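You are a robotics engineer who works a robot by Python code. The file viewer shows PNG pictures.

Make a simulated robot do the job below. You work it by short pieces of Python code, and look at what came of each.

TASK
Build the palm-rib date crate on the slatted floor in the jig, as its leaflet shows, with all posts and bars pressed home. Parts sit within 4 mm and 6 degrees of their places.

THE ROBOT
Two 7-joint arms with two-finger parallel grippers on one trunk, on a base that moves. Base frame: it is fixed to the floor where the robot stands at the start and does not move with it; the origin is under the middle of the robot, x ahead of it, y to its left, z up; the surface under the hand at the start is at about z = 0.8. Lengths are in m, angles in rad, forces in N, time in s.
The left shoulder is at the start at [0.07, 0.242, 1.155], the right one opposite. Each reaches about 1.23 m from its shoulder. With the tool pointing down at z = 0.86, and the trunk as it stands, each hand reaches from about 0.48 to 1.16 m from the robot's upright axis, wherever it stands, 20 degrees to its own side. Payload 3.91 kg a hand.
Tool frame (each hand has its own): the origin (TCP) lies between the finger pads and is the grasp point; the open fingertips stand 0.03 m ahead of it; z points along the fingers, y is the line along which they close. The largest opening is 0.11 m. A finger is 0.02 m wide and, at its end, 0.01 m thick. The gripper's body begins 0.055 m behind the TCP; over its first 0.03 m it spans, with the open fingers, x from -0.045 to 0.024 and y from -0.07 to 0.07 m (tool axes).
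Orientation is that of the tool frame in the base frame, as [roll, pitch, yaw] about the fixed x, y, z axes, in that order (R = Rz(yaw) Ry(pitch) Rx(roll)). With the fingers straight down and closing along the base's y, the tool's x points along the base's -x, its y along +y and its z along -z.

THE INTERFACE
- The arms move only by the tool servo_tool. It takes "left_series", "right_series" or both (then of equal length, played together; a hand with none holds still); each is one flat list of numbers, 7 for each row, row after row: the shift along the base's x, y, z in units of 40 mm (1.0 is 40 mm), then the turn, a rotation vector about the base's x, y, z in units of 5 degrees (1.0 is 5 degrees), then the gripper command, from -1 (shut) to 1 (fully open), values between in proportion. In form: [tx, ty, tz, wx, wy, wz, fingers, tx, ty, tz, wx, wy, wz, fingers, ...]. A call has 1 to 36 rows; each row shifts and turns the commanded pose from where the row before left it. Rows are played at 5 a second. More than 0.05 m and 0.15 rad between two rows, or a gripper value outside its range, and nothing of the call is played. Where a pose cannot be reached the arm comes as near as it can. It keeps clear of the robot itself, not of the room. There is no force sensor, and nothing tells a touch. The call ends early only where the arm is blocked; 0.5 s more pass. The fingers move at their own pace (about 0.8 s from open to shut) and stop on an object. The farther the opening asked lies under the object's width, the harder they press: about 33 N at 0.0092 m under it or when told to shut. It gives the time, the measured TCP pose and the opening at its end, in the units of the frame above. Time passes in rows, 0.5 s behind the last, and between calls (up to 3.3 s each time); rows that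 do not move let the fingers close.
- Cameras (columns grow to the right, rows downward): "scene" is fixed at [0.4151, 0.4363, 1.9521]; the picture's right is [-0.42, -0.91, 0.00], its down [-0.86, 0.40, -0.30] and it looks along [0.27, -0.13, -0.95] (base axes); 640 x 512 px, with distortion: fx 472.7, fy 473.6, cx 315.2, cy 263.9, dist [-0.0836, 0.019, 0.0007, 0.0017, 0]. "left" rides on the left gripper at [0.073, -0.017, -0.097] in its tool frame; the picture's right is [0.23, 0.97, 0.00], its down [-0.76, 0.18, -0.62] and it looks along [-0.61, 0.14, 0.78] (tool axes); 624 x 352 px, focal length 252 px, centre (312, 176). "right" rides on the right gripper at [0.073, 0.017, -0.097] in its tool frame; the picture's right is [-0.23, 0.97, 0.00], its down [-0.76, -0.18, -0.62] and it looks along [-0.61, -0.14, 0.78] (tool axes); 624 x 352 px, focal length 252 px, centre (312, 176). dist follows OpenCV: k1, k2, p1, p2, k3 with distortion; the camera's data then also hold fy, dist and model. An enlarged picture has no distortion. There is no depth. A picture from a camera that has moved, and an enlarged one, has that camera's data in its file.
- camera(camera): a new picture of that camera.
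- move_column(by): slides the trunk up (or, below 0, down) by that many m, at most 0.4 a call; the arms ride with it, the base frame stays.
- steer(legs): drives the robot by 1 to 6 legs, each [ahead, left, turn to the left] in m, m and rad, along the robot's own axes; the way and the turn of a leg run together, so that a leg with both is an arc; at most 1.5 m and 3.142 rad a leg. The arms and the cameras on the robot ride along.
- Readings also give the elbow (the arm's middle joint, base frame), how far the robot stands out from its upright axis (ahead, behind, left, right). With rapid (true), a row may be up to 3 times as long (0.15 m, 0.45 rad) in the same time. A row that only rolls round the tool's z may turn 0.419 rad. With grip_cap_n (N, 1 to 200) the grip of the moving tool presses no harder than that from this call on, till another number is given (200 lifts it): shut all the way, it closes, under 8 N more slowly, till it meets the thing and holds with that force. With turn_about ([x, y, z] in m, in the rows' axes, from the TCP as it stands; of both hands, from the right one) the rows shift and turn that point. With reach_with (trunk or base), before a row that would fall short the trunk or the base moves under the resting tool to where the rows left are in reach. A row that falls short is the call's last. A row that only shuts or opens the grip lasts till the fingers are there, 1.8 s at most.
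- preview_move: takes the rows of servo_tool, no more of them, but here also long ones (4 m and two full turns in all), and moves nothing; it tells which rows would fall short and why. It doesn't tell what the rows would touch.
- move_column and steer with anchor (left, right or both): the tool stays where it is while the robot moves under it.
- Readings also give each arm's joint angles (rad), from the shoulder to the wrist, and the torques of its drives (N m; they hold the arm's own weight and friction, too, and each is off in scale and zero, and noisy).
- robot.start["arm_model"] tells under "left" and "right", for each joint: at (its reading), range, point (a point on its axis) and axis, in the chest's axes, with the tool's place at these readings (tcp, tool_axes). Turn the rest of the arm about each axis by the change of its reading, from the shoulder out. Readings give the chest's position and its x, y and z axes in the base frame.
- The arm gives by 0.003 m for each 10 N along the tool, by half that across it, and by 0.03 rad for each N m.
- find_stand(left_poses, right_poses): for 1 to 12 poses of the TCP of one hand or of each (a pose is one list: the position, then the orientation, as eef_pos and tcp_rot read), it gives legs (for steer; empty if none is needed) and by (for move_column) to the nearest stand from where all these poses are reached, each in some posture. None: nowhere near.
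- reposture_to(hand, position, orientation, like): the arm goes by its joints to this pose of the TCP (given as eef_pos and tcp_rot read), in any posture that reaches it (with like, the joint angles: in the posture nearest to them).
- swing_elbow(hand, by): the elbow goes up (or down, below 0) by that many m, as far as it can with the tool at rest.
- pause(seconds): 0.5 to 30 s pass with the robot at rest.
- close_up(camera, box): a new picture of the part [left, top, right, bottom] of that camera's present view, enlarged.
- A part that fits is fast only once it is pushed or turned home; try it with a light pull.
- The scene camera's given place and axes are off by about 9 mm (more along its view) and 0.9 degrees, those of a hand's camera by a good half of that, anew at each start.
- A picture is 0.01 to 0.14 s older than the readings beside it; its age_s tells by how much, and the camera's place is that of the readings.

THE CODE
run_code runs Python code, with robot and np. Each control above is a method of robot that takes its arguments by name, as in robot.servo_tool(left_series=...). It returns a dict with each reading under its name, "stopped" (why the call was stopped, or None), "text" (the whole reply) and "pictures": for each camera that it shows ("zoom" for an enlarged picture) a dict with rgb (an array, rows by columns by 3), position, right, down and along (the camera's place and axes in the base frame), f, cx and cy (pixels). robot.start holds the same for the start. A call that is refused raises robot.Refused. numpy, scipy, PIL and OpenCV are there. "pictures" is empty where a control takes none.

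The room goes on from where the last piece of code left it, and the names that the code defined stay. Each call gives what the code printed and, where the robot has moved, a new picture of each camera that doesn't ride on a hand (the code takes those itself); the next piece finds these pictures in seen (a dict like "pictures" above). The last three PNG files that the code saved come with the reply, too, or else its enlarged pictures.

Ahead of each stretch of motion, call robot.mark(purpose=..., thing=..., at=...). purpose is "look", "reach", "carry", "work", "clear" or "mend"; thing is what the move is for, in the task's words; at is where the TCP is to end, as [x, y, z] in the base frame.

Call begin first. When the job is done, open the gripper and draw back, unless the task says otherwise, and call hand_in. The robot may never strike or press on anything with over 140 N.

Request:
begin()

```text
The code runs in /workdir/runs/start0.
time: 0.0
left_eef_pos: [0.4667, 0.6253, 1.1164]
left_tcp_rot: [-3.14, -0.002, 3.14]
left_opening: 0.1099
left_joint angles: [0.511, 2.096, -0.513, 2.142, 1.983, -1.375, 0.271]
left_joint torques: [6.38, 37.84, 18.37, -6.19, 0.46, 0.22, 0.06]
left_elbow: [-0.0279, 0.7218, 1.3931]
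right_eef_pos: [0.6835, 0.0607, 1.0722]
right_tcp_rot: [-3.139, -0.002, -3.139]
right_opening: 0.1101
right_joint angles: [1.477, 0.384, -1.243, 1.855, -1.581, 1.873, -1.688]
right_joint torques: [50.39, 10.22, 26.34, 1.38, 0.02, -0.1, 0.1]
right_elbow: [0.5837, -0.4137, 1.1204]
trunk travel left (down, up): [-0.6, 0.34]
robot x, y, heading: [0.0006, 0.001, 0.0]
stands out: [0.733, 0.27, 0.816, 0.491]
chest position: [0.0084, 0.0054, 1.1553]
chest axes: [[1.0, 0.0, -0.007], [0.0, 1.0, -0.0038], [0.007, 0.0038, 1.0]]
at 0 s; pictures: scene
```

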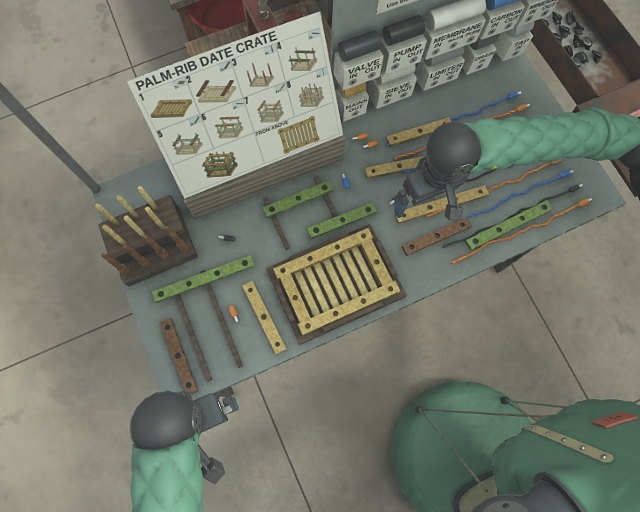

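```python
from PIL import Image
import cv2, json
print(robot.start.keys())
print({k:v for k,v in robot.start['pictures']['scene'].items() if k!='rgb'})
print(robot.start['arm_model'])
def save(p,name,scale=1):
    im=Image.fromarray(np.asarray(p['rgb']).astype(np.uint8))
    if scale!=1: im=im.resize((int(im.width*scale),int(im.height*scale)),Image.LANCZOS)
    im.save(name)
r=robot.close_up(camera='scene',box=[120,5,360,205])
z=r['pictures']['zoom']; print(z['rgb'].shape,{k:v for k,v in z.items() if k!='rgb'}); print(r['text'])
save(z,'leaf.png')
```

```text
dict_keys(['stopped', 'text', 'time', 'left_eef_pos', 'left_tcp_rot', 'left_opening', 'left_joint angles', 'left_joint torques', 'left_elbow', 'right_eef_pos', 'right_tcp_rot', 'right_opening', 'right_joint angles', 'right_joint torques', 'right_elbow', 'trunk travel left (down, up)', 'robot x, y, heading', 'stands out', 'chest position', 'chest axes', 'pictures', 'arm_model'])
{'position': array([0.4151, 0.4363, 1.9521]), 'right': array([-0.4229, -0.9062,  0.    ]), 'down': array([-0.865 ,  0.4037, -0.2979]), 'along': array([ 0.2699, -0.126 , -0.9546]), 'f': 472.7, 'cx': 315.2, 'cy': 263.9, 'fy': 473.6, 'dist': array([-0.0836,  0.019 ,  0.0007,  0.0017,  0.    ]), 'model': 'radial', 'age_s': 0.018}
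{'left': {'at': [0.51191, 2.09527, -0.51348, 2.14187, 1.98339, -1.37567, 0.26983], 'range': [[-1.15192, 2.96706], [-0.40143, 2.56563], [-2.56563, 2.56563], [0.03491, 2.51327], [-2.86234, 2.86234], [-2.00713, 2.00713], [-3.00197, 3.00197]], 'point': [[0.0619, 0.1515, 0.0018], [0.0619, 0.2381, 0.0021], [0.0216, 0.3782, 0.0732], [-0.0365, 0.7144, 0.2414], [0.1266, 0.7048, 0.2271], [0.4484, 0.6164, 0.1649], [0.4491, 0.6168, 0.1099]], 'axis': [[0.0, -1.0, -0.0038], [0.8684, -0.0019, 0.4959], [0.2484, -0.8639, -0.4382], [-0.0527, 0.4396, -0.8966], [-0.948, 0.2602, 0.1833], [-0.2664, -0.9638, -0.0097], [-0.013, -0.0065, 0.9999]], 'slides': [False, False, False, False, False, False, False], 'tcp': [0.4508, 0.6177, -0.0251], 'tool_axes': [[-0.9999, -0.0001, -0.013], [-0.0001, 1.0, 0.0065], [0.013, 0.0065, -0.9999]]}, 'right': {'at': [1.47568, 0.38327, -1.24285, 1.85459, -1.58109, 1.87239, -1.68721], 'range': [[-1.15192, 2.96706], [-0.40143, 2.56563], [-2.56563, 2.56563], [0.03491, 2.51327], [-2.86234, 2.86234], [-2.00713, 2.00713], [-3.00197, 3.00197]], 'point': [[0.0619, -0.1603, 0.0006], [0.0619, -0.2469, 0.0002], [0.2118, -0.3075, -0.0132], [0.5757, -0.4164, -0.0338], [0.6297, -0.2694, 0.0149], [0.666, 0.0519, 0.1183], [0.6667, 0.0522, 0.0633]], 'axis': [[0.0, -1.0, -0.0038], [-0.088, 0.0038, -0.9961], [0.9239, -0.3736, -0.083], [-0.0367, -0.3023, 0.9525], [0.1071, 0.9465, 0.3045], [-0.9931, 0.1163, -0.0122], [0.0131, 0.0064, -0.9999]], 'slides': [False, False, False, False, False, False, False], 'tcp': [0.6685, 0.0531, -0.0717], 'tool_axes': [[-0.9999, 0.0002, -0.0131], [0.0001, 1.0, 0.0064], [0.0131, 0.0064, -0.9999]]}}
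(512, 640, 3) {'position': array([0.4151, 0.4363, 1.9521]), 'right': array([-0.4229, -0.9062,  0.    ]), 'down': array([-0.865 ,  0.4037, -0.2979]), 'along': array([ 0.2699, -0.126 , -0.9546]), 'f': 1150.5, 'cx': 512.2, 'cy': 655.3, 'age_s': 0.018}
2.43 times; it has an f, cx and cy of its own
at 0 s; pictures: leaf.png
```

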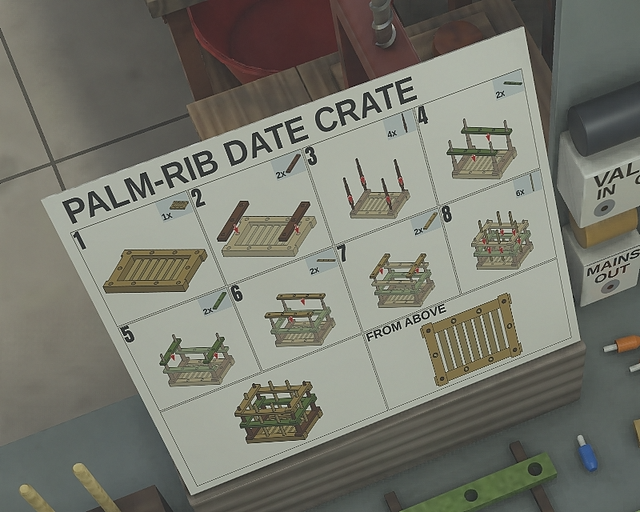

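```python
def zoom(box,cam='scene'):
    return robot.close_up(camera=cam,box=box)['pictures']['zoom']
a=zoom([135,62,240,146]); save(a,'a.png',1.8)
b=zoom([225,28,330,112]); save(b,'b.png',1.8)
c=zoom([160,105,265,189]); save(c,'c.png',1.8)
print(a['f'])
```

```text
2721.0
at 0 s; pictures: a.png, b.png, c.png
```

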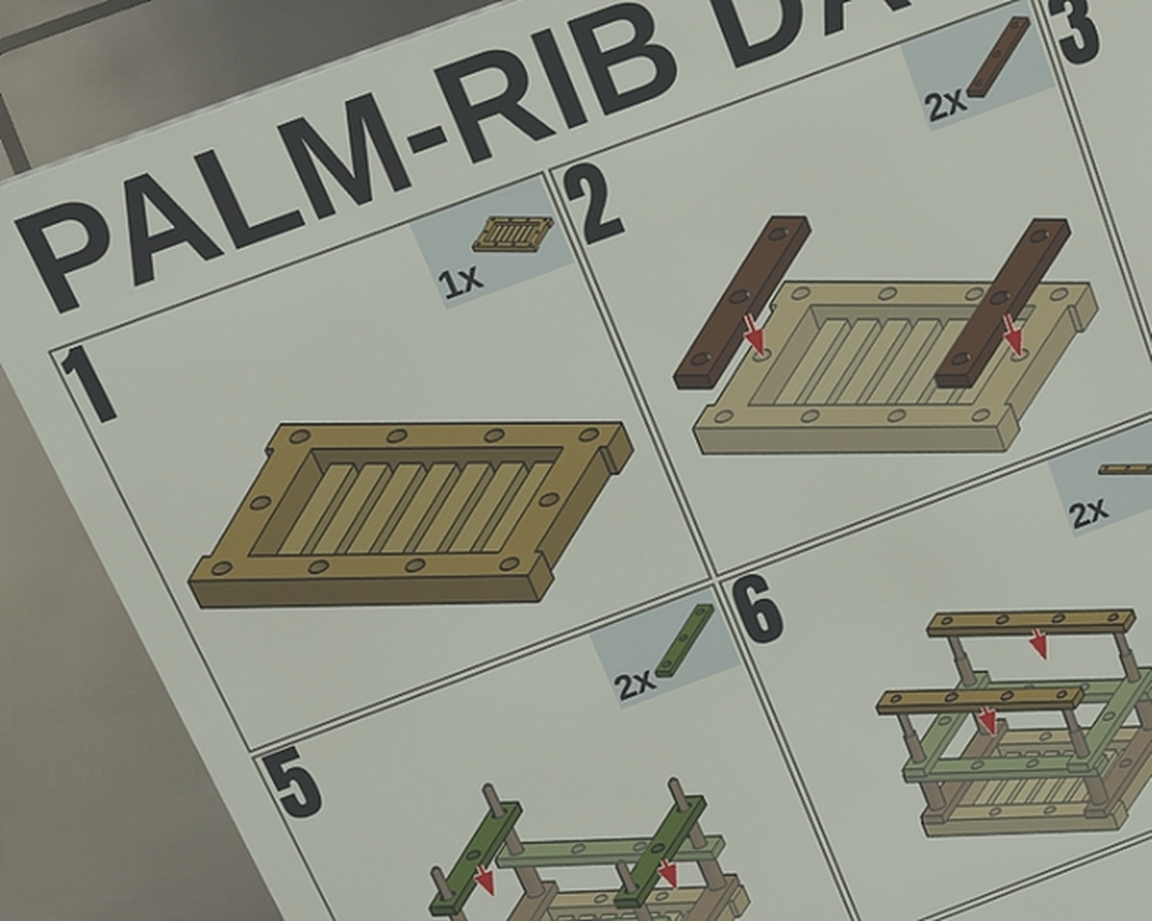

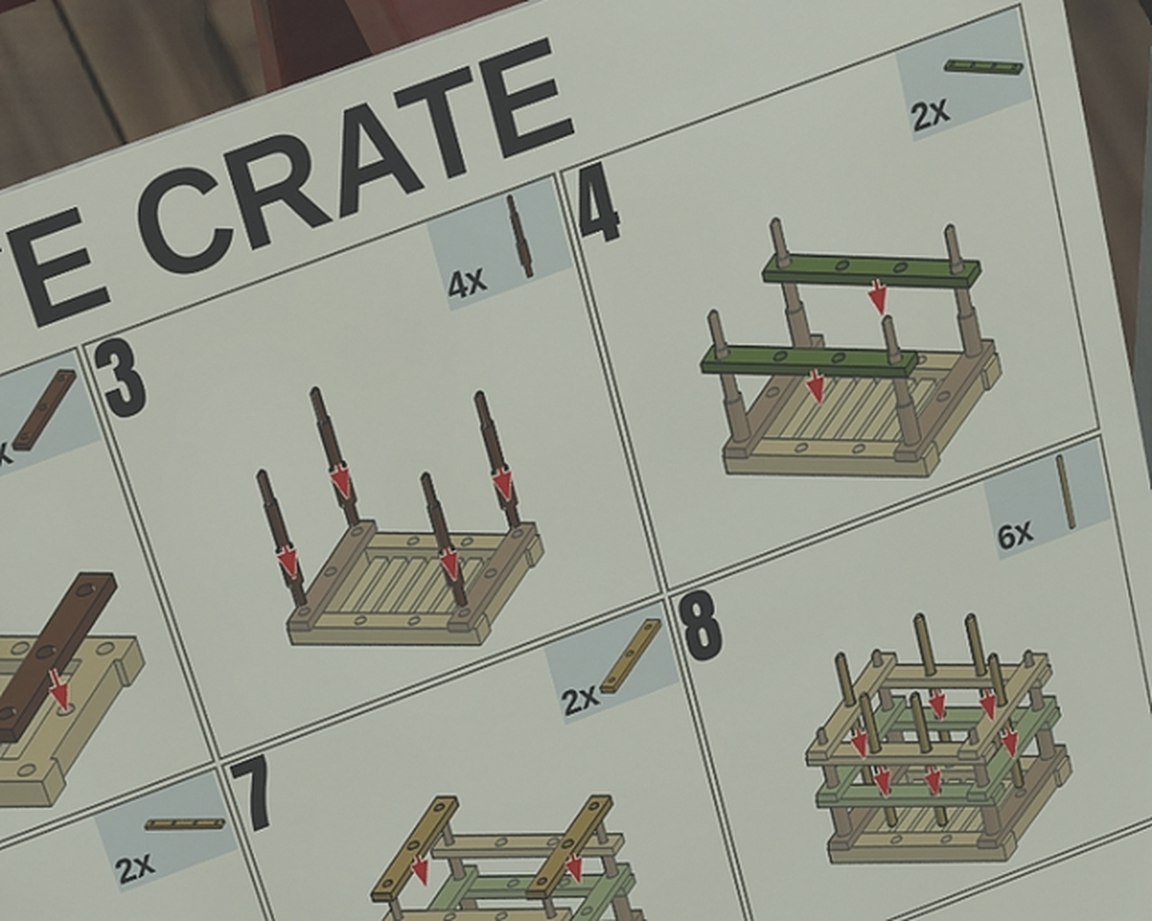

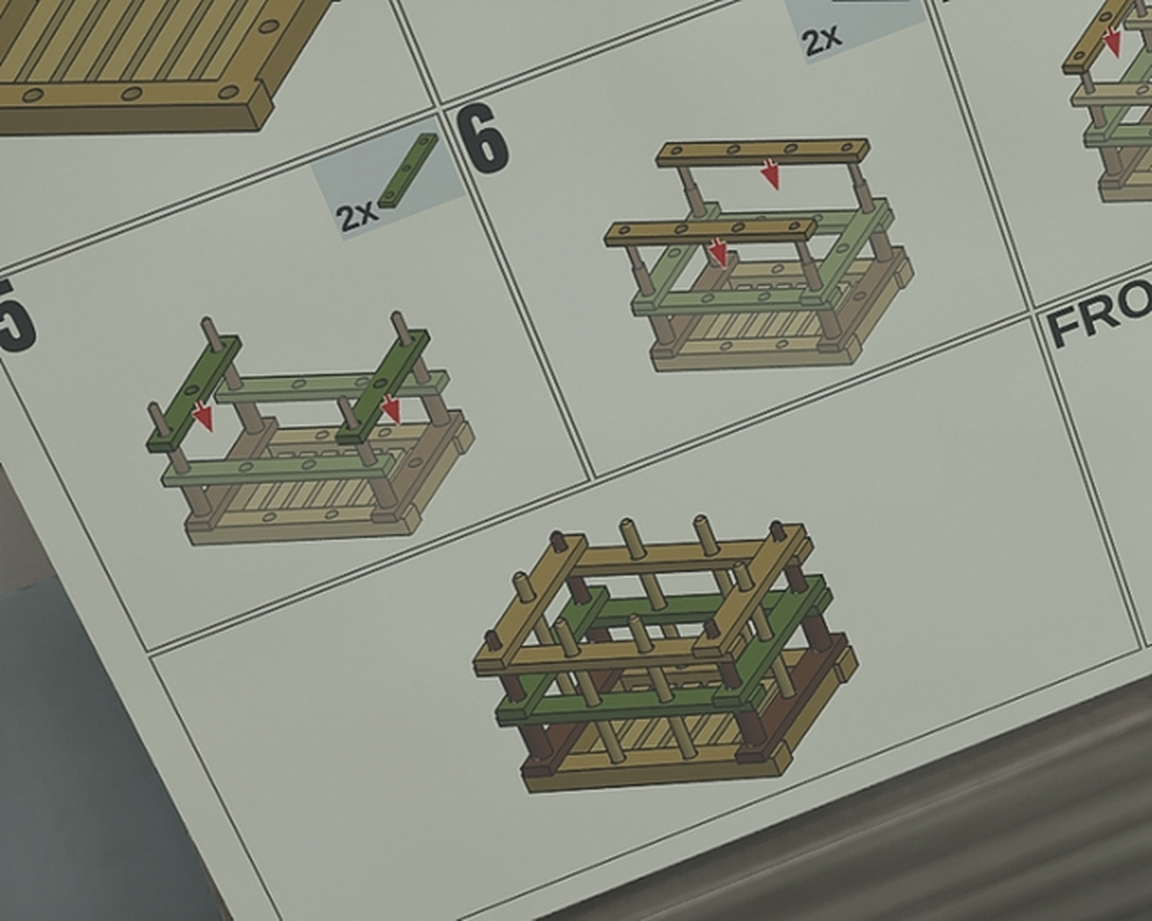

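```python
a=zoom([240,75,345,159]); save(a,'a.png',1.6)
b=zoom([85,175,265,319]); save(b,'b.png',1.8)
c=zoom([255,215,415,343]); save(c,'c.png',1.8)
```

```text
at 0 s; pictures: a.png, b.png, c.png
```

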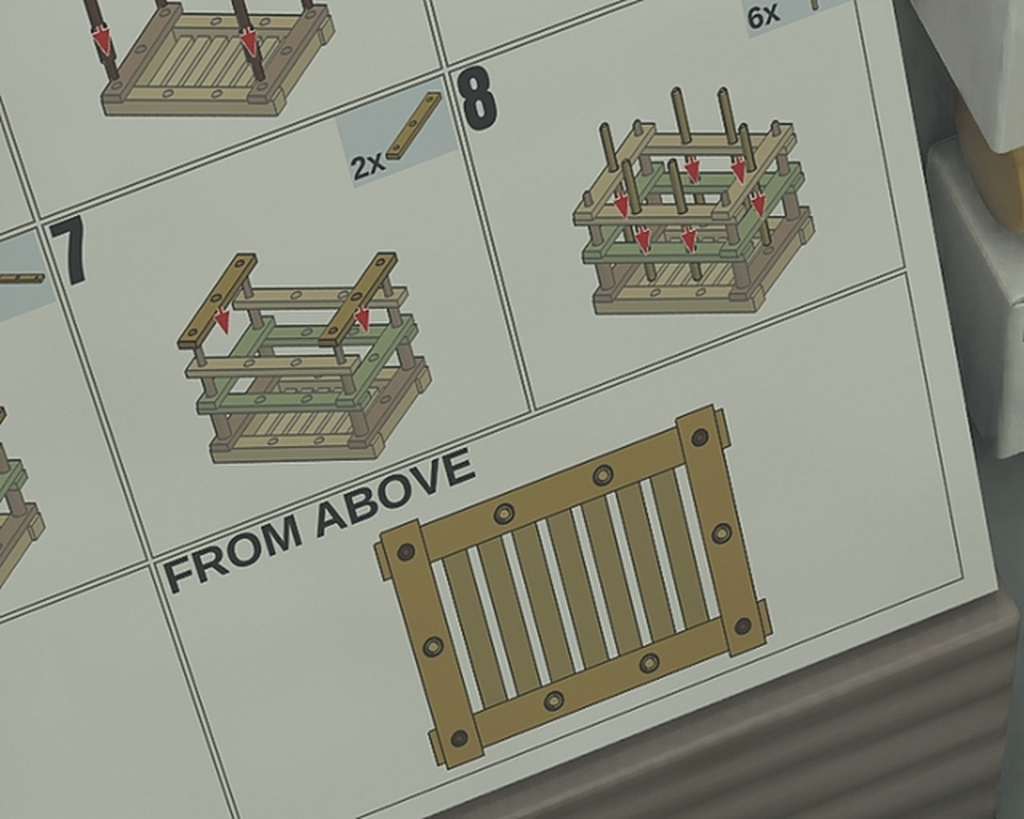

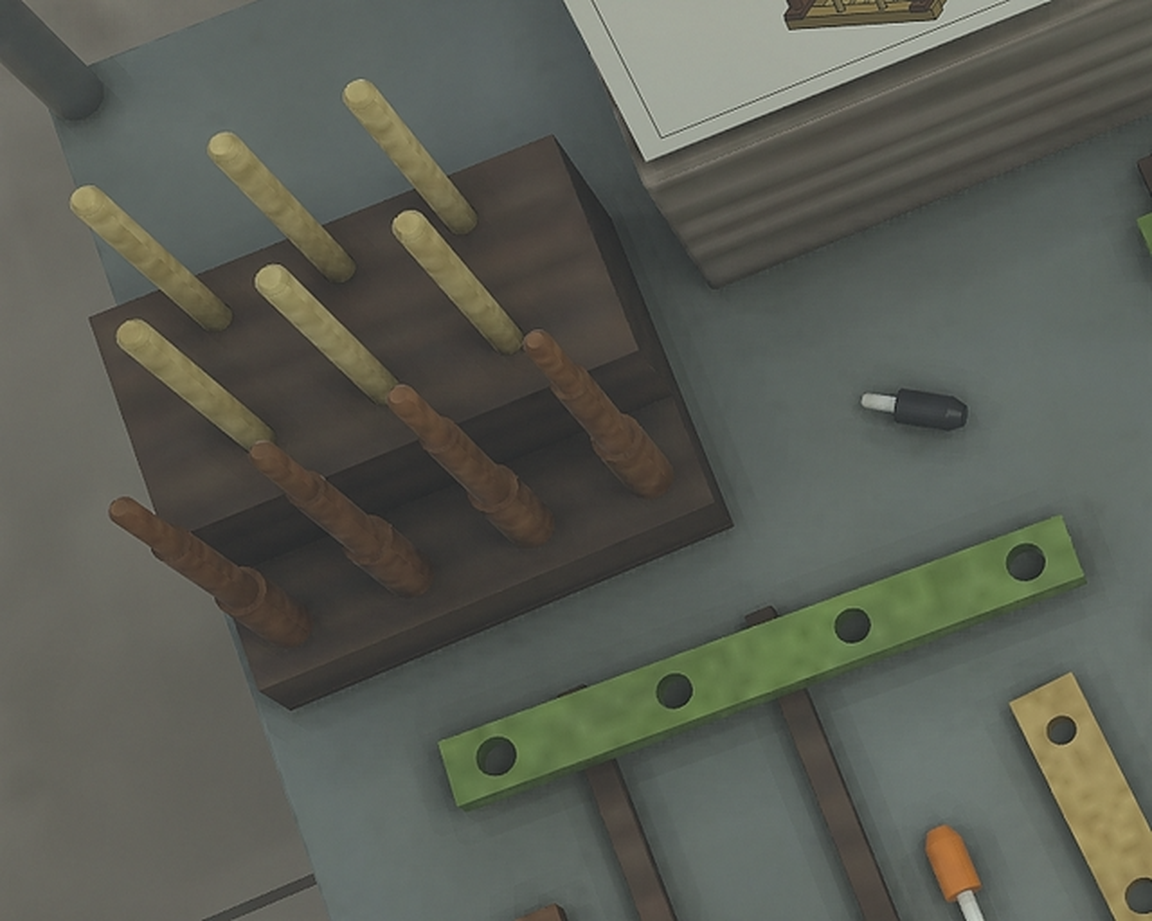

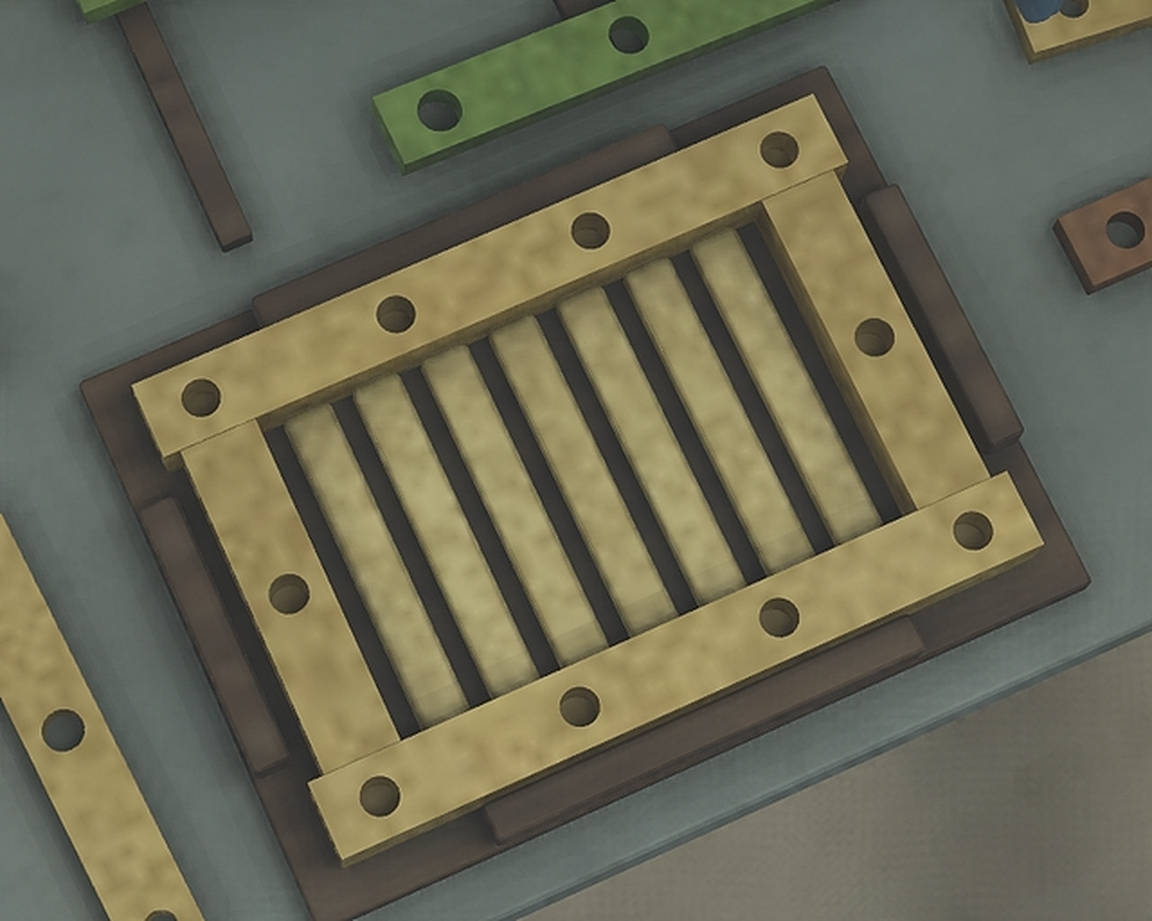

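```python
a=zoom([135,245,325,397]); save(a,'a.png',1.8)
b=zoom([245,150,405,278]); save(b,'b.png',1.8)
c=zoom([350,80,610,288]); save(c,'c.png',1.8)
```

```text
at 0 s; pictures: a.png, b.png, c.png
```

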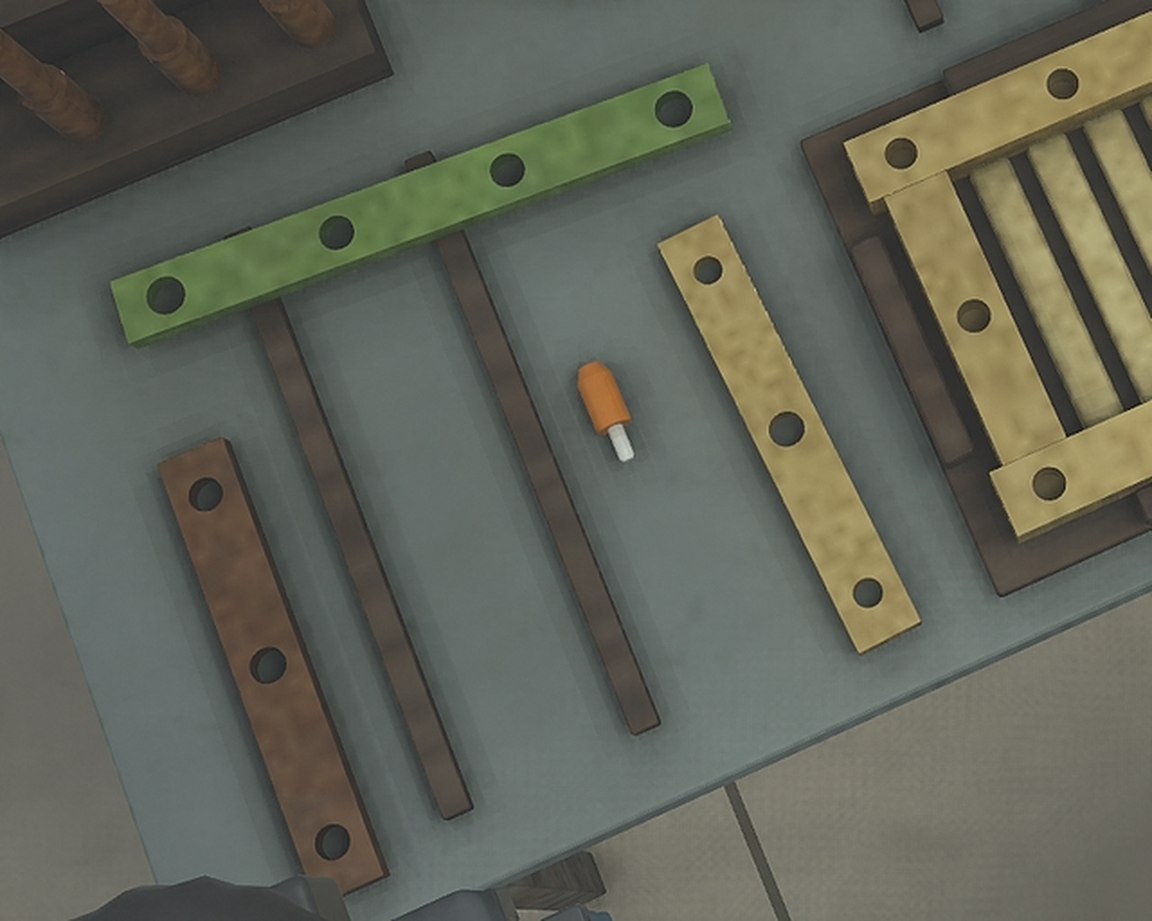

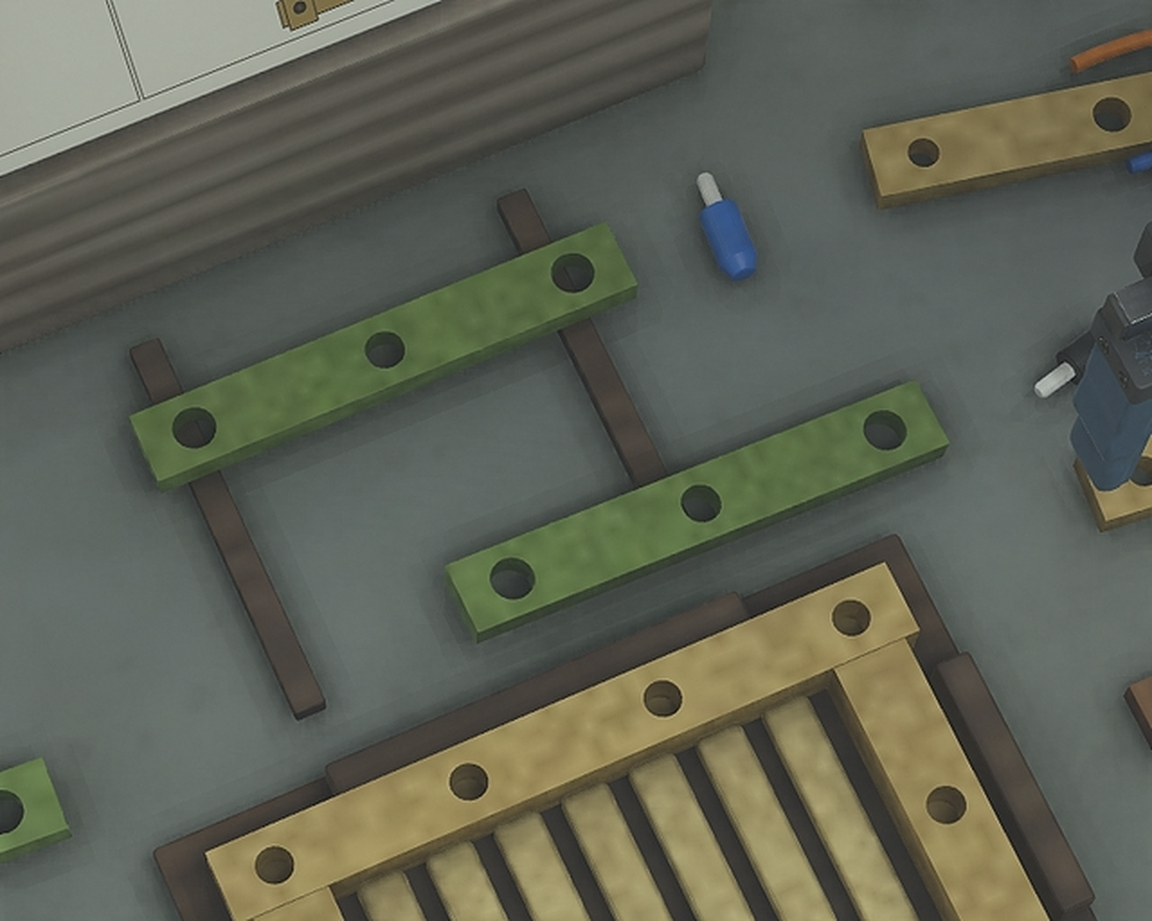

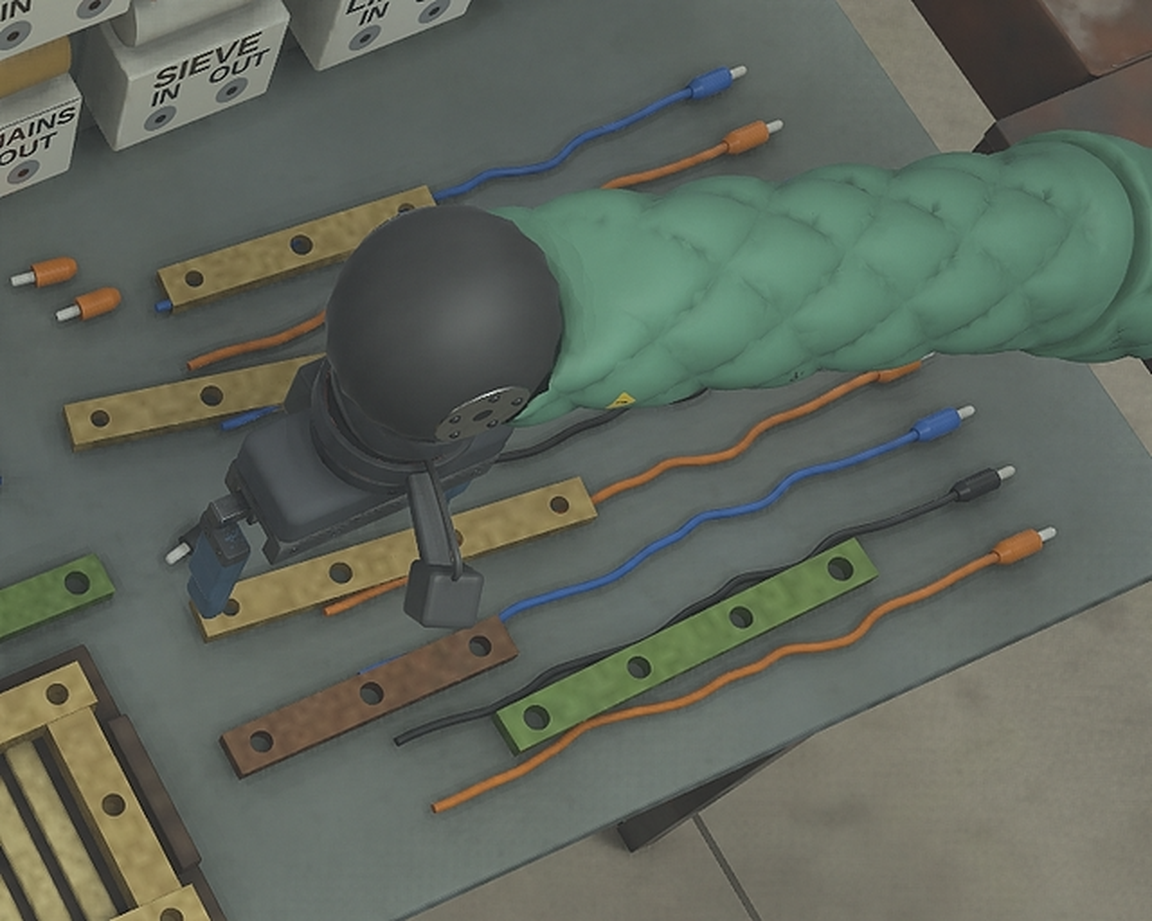

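```python
L0=robot.camera(camera='left'); R0=robot.camera(camera='right')
print(L0['text'])
pl0=L0['pictures']['left']; pr0=R0['pictures']['right']
print({k:v for k,v in pl0.items() if k!='rgb'});print({k:v for k,v in pr0.items() if k!='rgb'})
save(pl0,'a.png',2); save(pr0,'b.png',2)
S0=robot.start['pictures']['scene']
save(S0,'c.png',2)
```

```text
taken
{'position': array([0.3941, 0.6101, 1.2153]), 'right': array([-0.2264,  0.974 , -0.0018]), 'down': array([0.7619, 0.1783, 0.6227]), 'along': array([ 0.6069,  0.1395, -0.7825]), 'f': 252.3, 'cx': 312.0, 'cy': 176.0, 'age_s': 0.041}
{'position': array([0.6104, 0.0787, 1.1691]), 'right': array([ 2.268e-01,  9.739e-01, -6.000e-04]), 'down': array([ 0.7621, -0.1771,  0.6228]), 'along': array([ 0.6064, -0.1417, -0.7825]), 'f': 252.3, 'cx': 312.0, 'cy': 176.0, 'age_s': 0.042}
at 0 s; pictures: a.png, b.png, c.png
```

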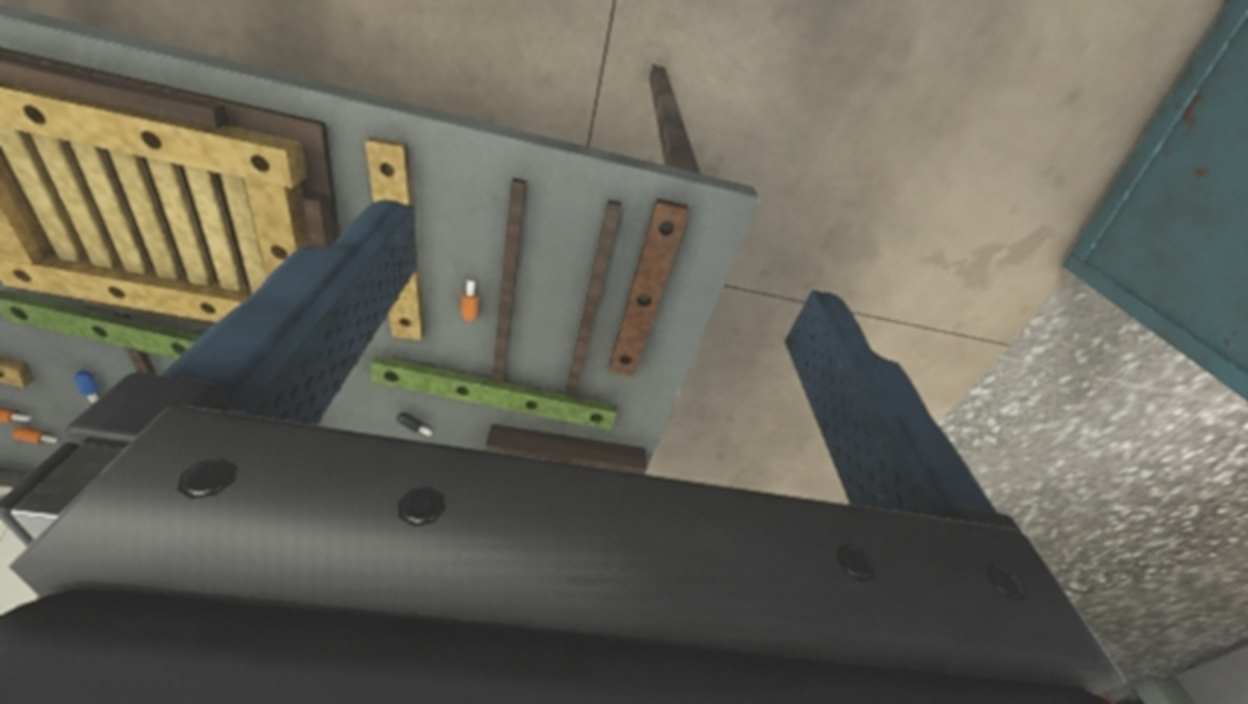

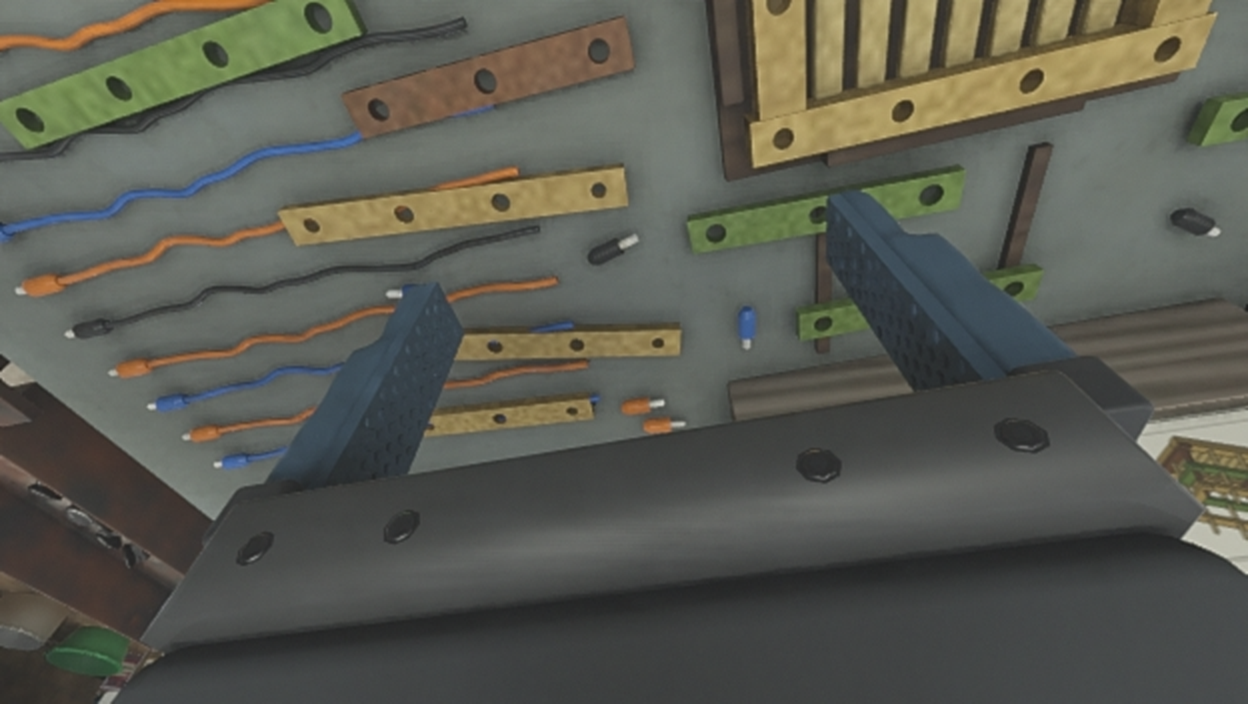

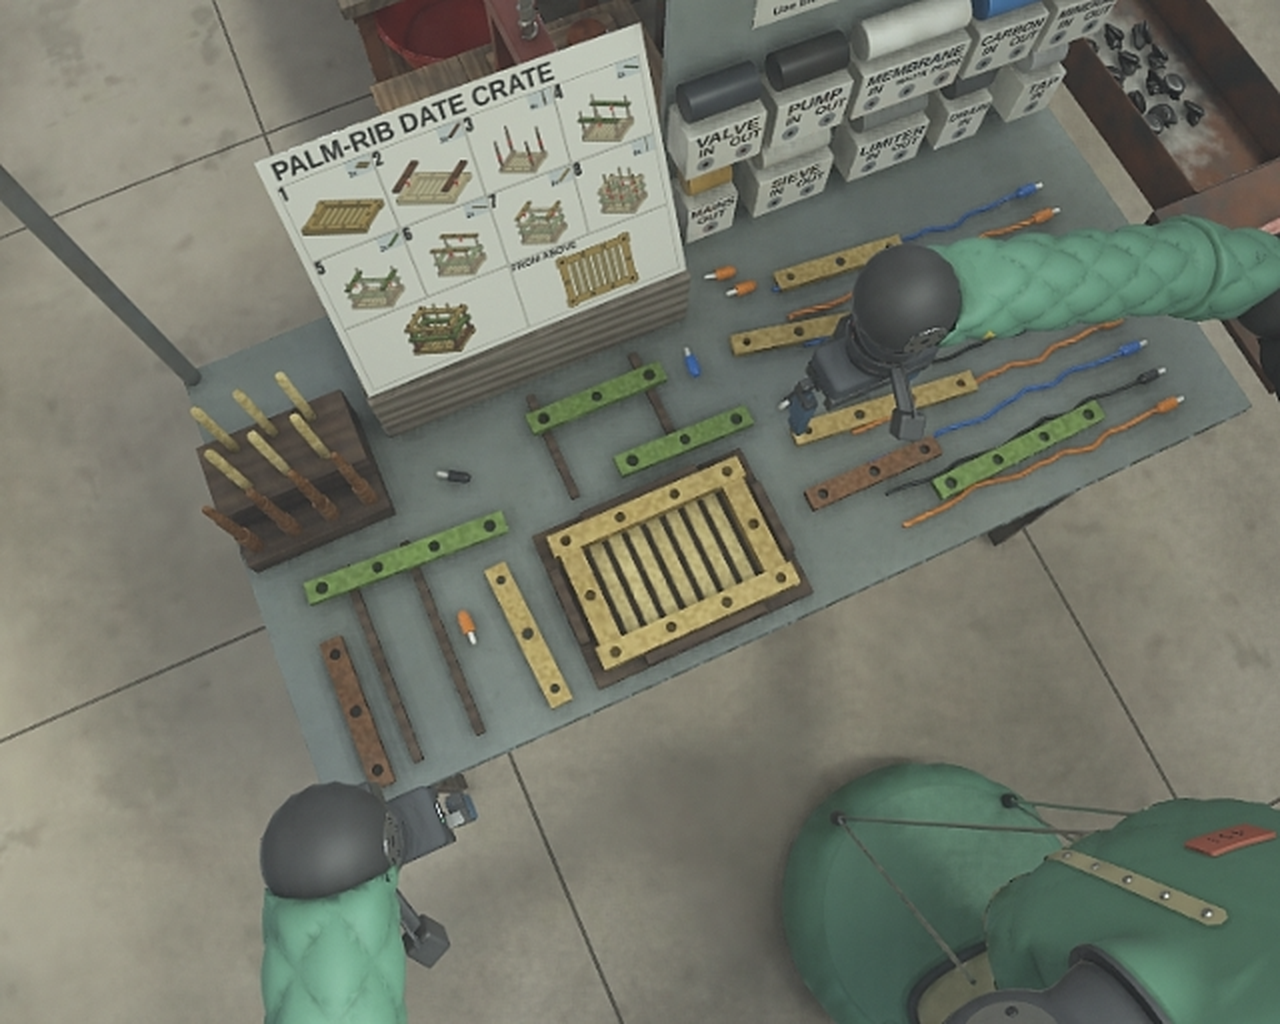

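```python
import time, pickle
from scipy.spatial.transform import Rotation as Rot
from scipy.optimize import least_squares
def camR(p):
    M=np.array([p['right'],p['down'],p['along']],float).T
    U,_,Vt=np.linalg.svd(M); return U@Vt
def proj(p,X):
    X=np.atleast_2d(X); c=(X-p['position'])@camR(p)
    x=c[:,0]/c[:,2]; y=c[:,1]/c[:,2]
    if p.get('dist') is not None:
        k1,k2,p1,p2,k3=p['dist']; r2=x*x+y*y; g=1+k1*r2+k2*r2**2+k3*r2**3
        x,y=x*g+2*p1*x*y+p2*(r2+2*x*x), y*g+p1*(r2+2*y*y)+2*p2*x*y
    return np.stack([p['cx']+p['f']*x,p['cy']+p.get('fy',p['f'])*y],1)
def ray(p,uv):
    uv=np.atleast_2d(np.array(uv,float))
    if p.get('dist') is not None:
        K=np.array([[p['f'],0,p['cx']],[0,p.get('fy',p['f']),p['cy']],[0,0,1]])
        n=cv2.undistortPoints(uv.reshape(-1,1,2),K,np.array(p['dist'])).reshape(-1,2)
    else: n=(uv-[p['cx'],p['cy']])/p['f']
    d=np.c_[n,np.ones(len(n))]@camR(p).T
    return d/np.linalg.norm(d,axis=1)[:,None]
def onz(p,uv,z):
    d=ray(p,uv); return p['position']+d*((z-p['position'][2])/d[:,2])[:,None]
t0=time.time()
tiles0=[]
for yy in range(80,420,70):
    for xx in range(85,620,90):
        box=[xx,yy,min(xx+110,640),yy+88]
        if box[2]-box[0]<110: box[0]=530
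        tiles0.append(zoom(box))
print(len(tiles0),time.time()-t0,tiles0[0]['f'])
def ortho(tiles,x0,x1,y0,y1,z,res=0.001,fix=None):
    xs=np.arange(x1,x0,-res); ys=np.arange(y1,y0,-res)
    X,Y=np.meshgrid(xs,ys,indexing='ij'); P=np.stack([X.ravel(),Y.ravel(),np.full(X.size,z)],1)
    out=np.zeros(X.shape+(3,),np.uint8); best=np.full(X.shape,-1e9)
    for t in tiles:
        tt=fix(t) if fix else t
        uv=proj(tt,P).reshape(X.shape+(2,)).astype(np.float32)
        h,w=t['rgb'].shape[:2]
        m=np.minimum(np.minimum(uv[...,0],w-1-uv[...,0]),np.minimum(uv[...,1],h-1-uv[...,1]))
        m[(((P-tt['position'])@tt['along'])<=0).reshape(X.shape)]=-1
        s=(m>best)&(m>0)
        if not s.any(): continue
        im=cv2.remap(np.asarray(t['rgb']).astype(np.uint8),uv[...,0],uv[...,1],cv2.INTER_LINEAR)
        out[s]=im[s]; best[s]=m[s]
    return out
def grid(im,x1,y1,res,step=0.05):
    im=im.copy(); h,w=im.shape[:2]
    for x in np.arange(np.ceil((x1-h*res)/step)*step,x1,step):
        r=int(round((x1-x)/res)); cv2.line(im,(0,r),(12,r),(255,255,255),1); cv2.putText(im,'%.2f'%x,(14,r+4),0,0.4,(255,255,255),1)
        for y in np.arange(np.ceil((y1-w*res)/step)*step,y1,step):
            c=int(round((y1-y)/res)); cv2.drawMarker(im,(c,r),(255,0,255),cv2.MARKER_CROSS,5,1)
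    for y in np.arange(np.ceil((y1-w*res)/step)*step,y1,step):
        c=int(round((y1-y)/res)); cv2.putText(im,'%.2f'%y,(c-14,12),0,0.4,(255,255,255),1)
    return im
o=ortho(tiles0,0.4,1.15,-0.55,0.85,0.815)
Image.fromarray(grid(o,1.15,0.85,0.001)).save('a.png')
```

```text
30 30.845237970352173 2583.8
at 0 s; pictures: a.png
```

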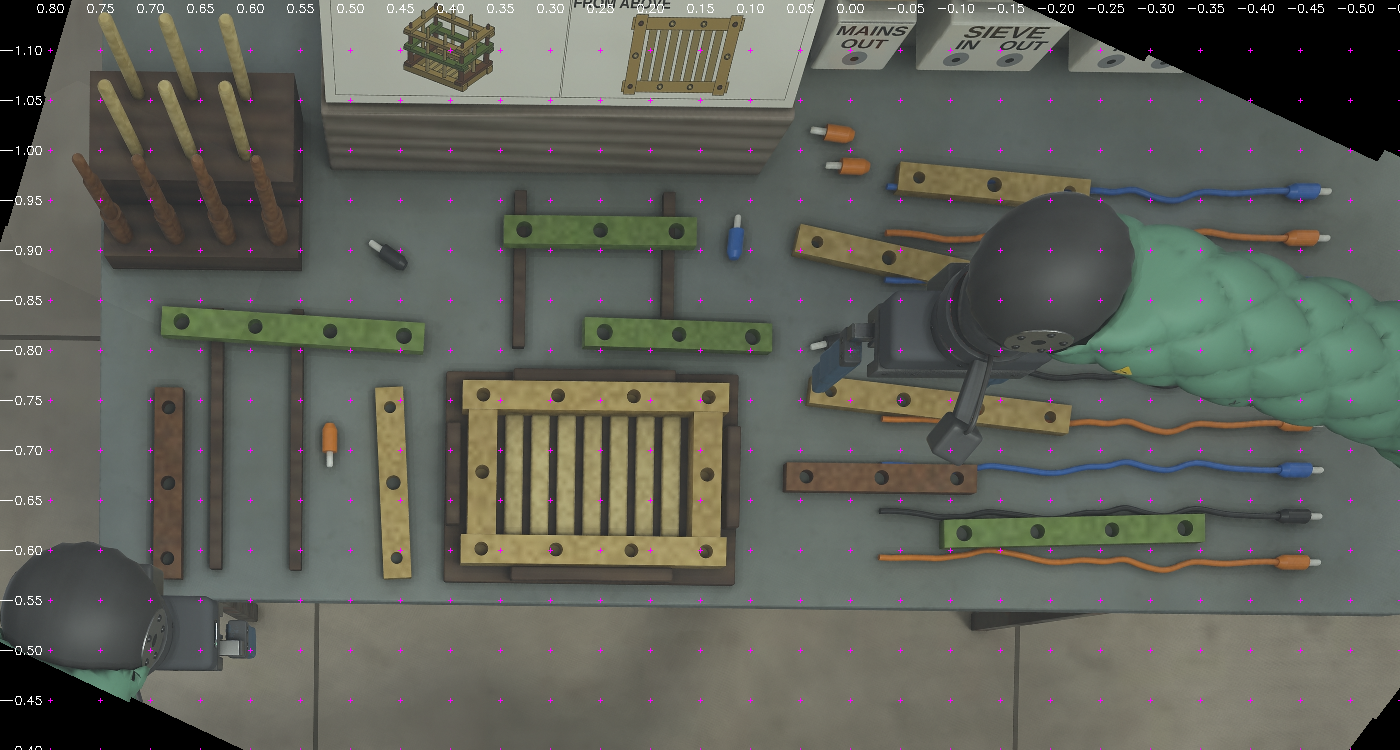

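```python
def tiles(cam,x0,y0,x1,y1,w=156):
    h=int(round(w*352/624)); out=[]
    nx=max(1,int(np.ceil((x1-x0-w)/(w*0.85)))+1); ny=max(1,int(np.ceil((y1-y0-h)/(h*0.8)))+1)
    for yy in np.linspace(y0,max(y0,y1-h),ny):
        for xx in np.linspace(x0,max(x0,x1-w),nx):
            out.append(zoom([int(xx),int(yy),int(xx)+w,int(yy)+h],cam))
    return out
tr0=tiles('right',0,0,624,240); tl0=tiles('left',0,20,390,240)
print(len(tr0),len(tl0),tr0[0]['rgb'].shape,tr0[0]['f'])
a=zoom([0,0,330,186],'right'); save(a,'a.png',2)
b=zoom([170,110,400,240],'right'); save(b,'b.png',2)
c=zoom([330,0,624,166],'right'); save(c,'c.png',2)
```

```text
20 9 (352, 624, 3) 1009.3
at 0 s; pictures: a.png, b.png, c.png
```

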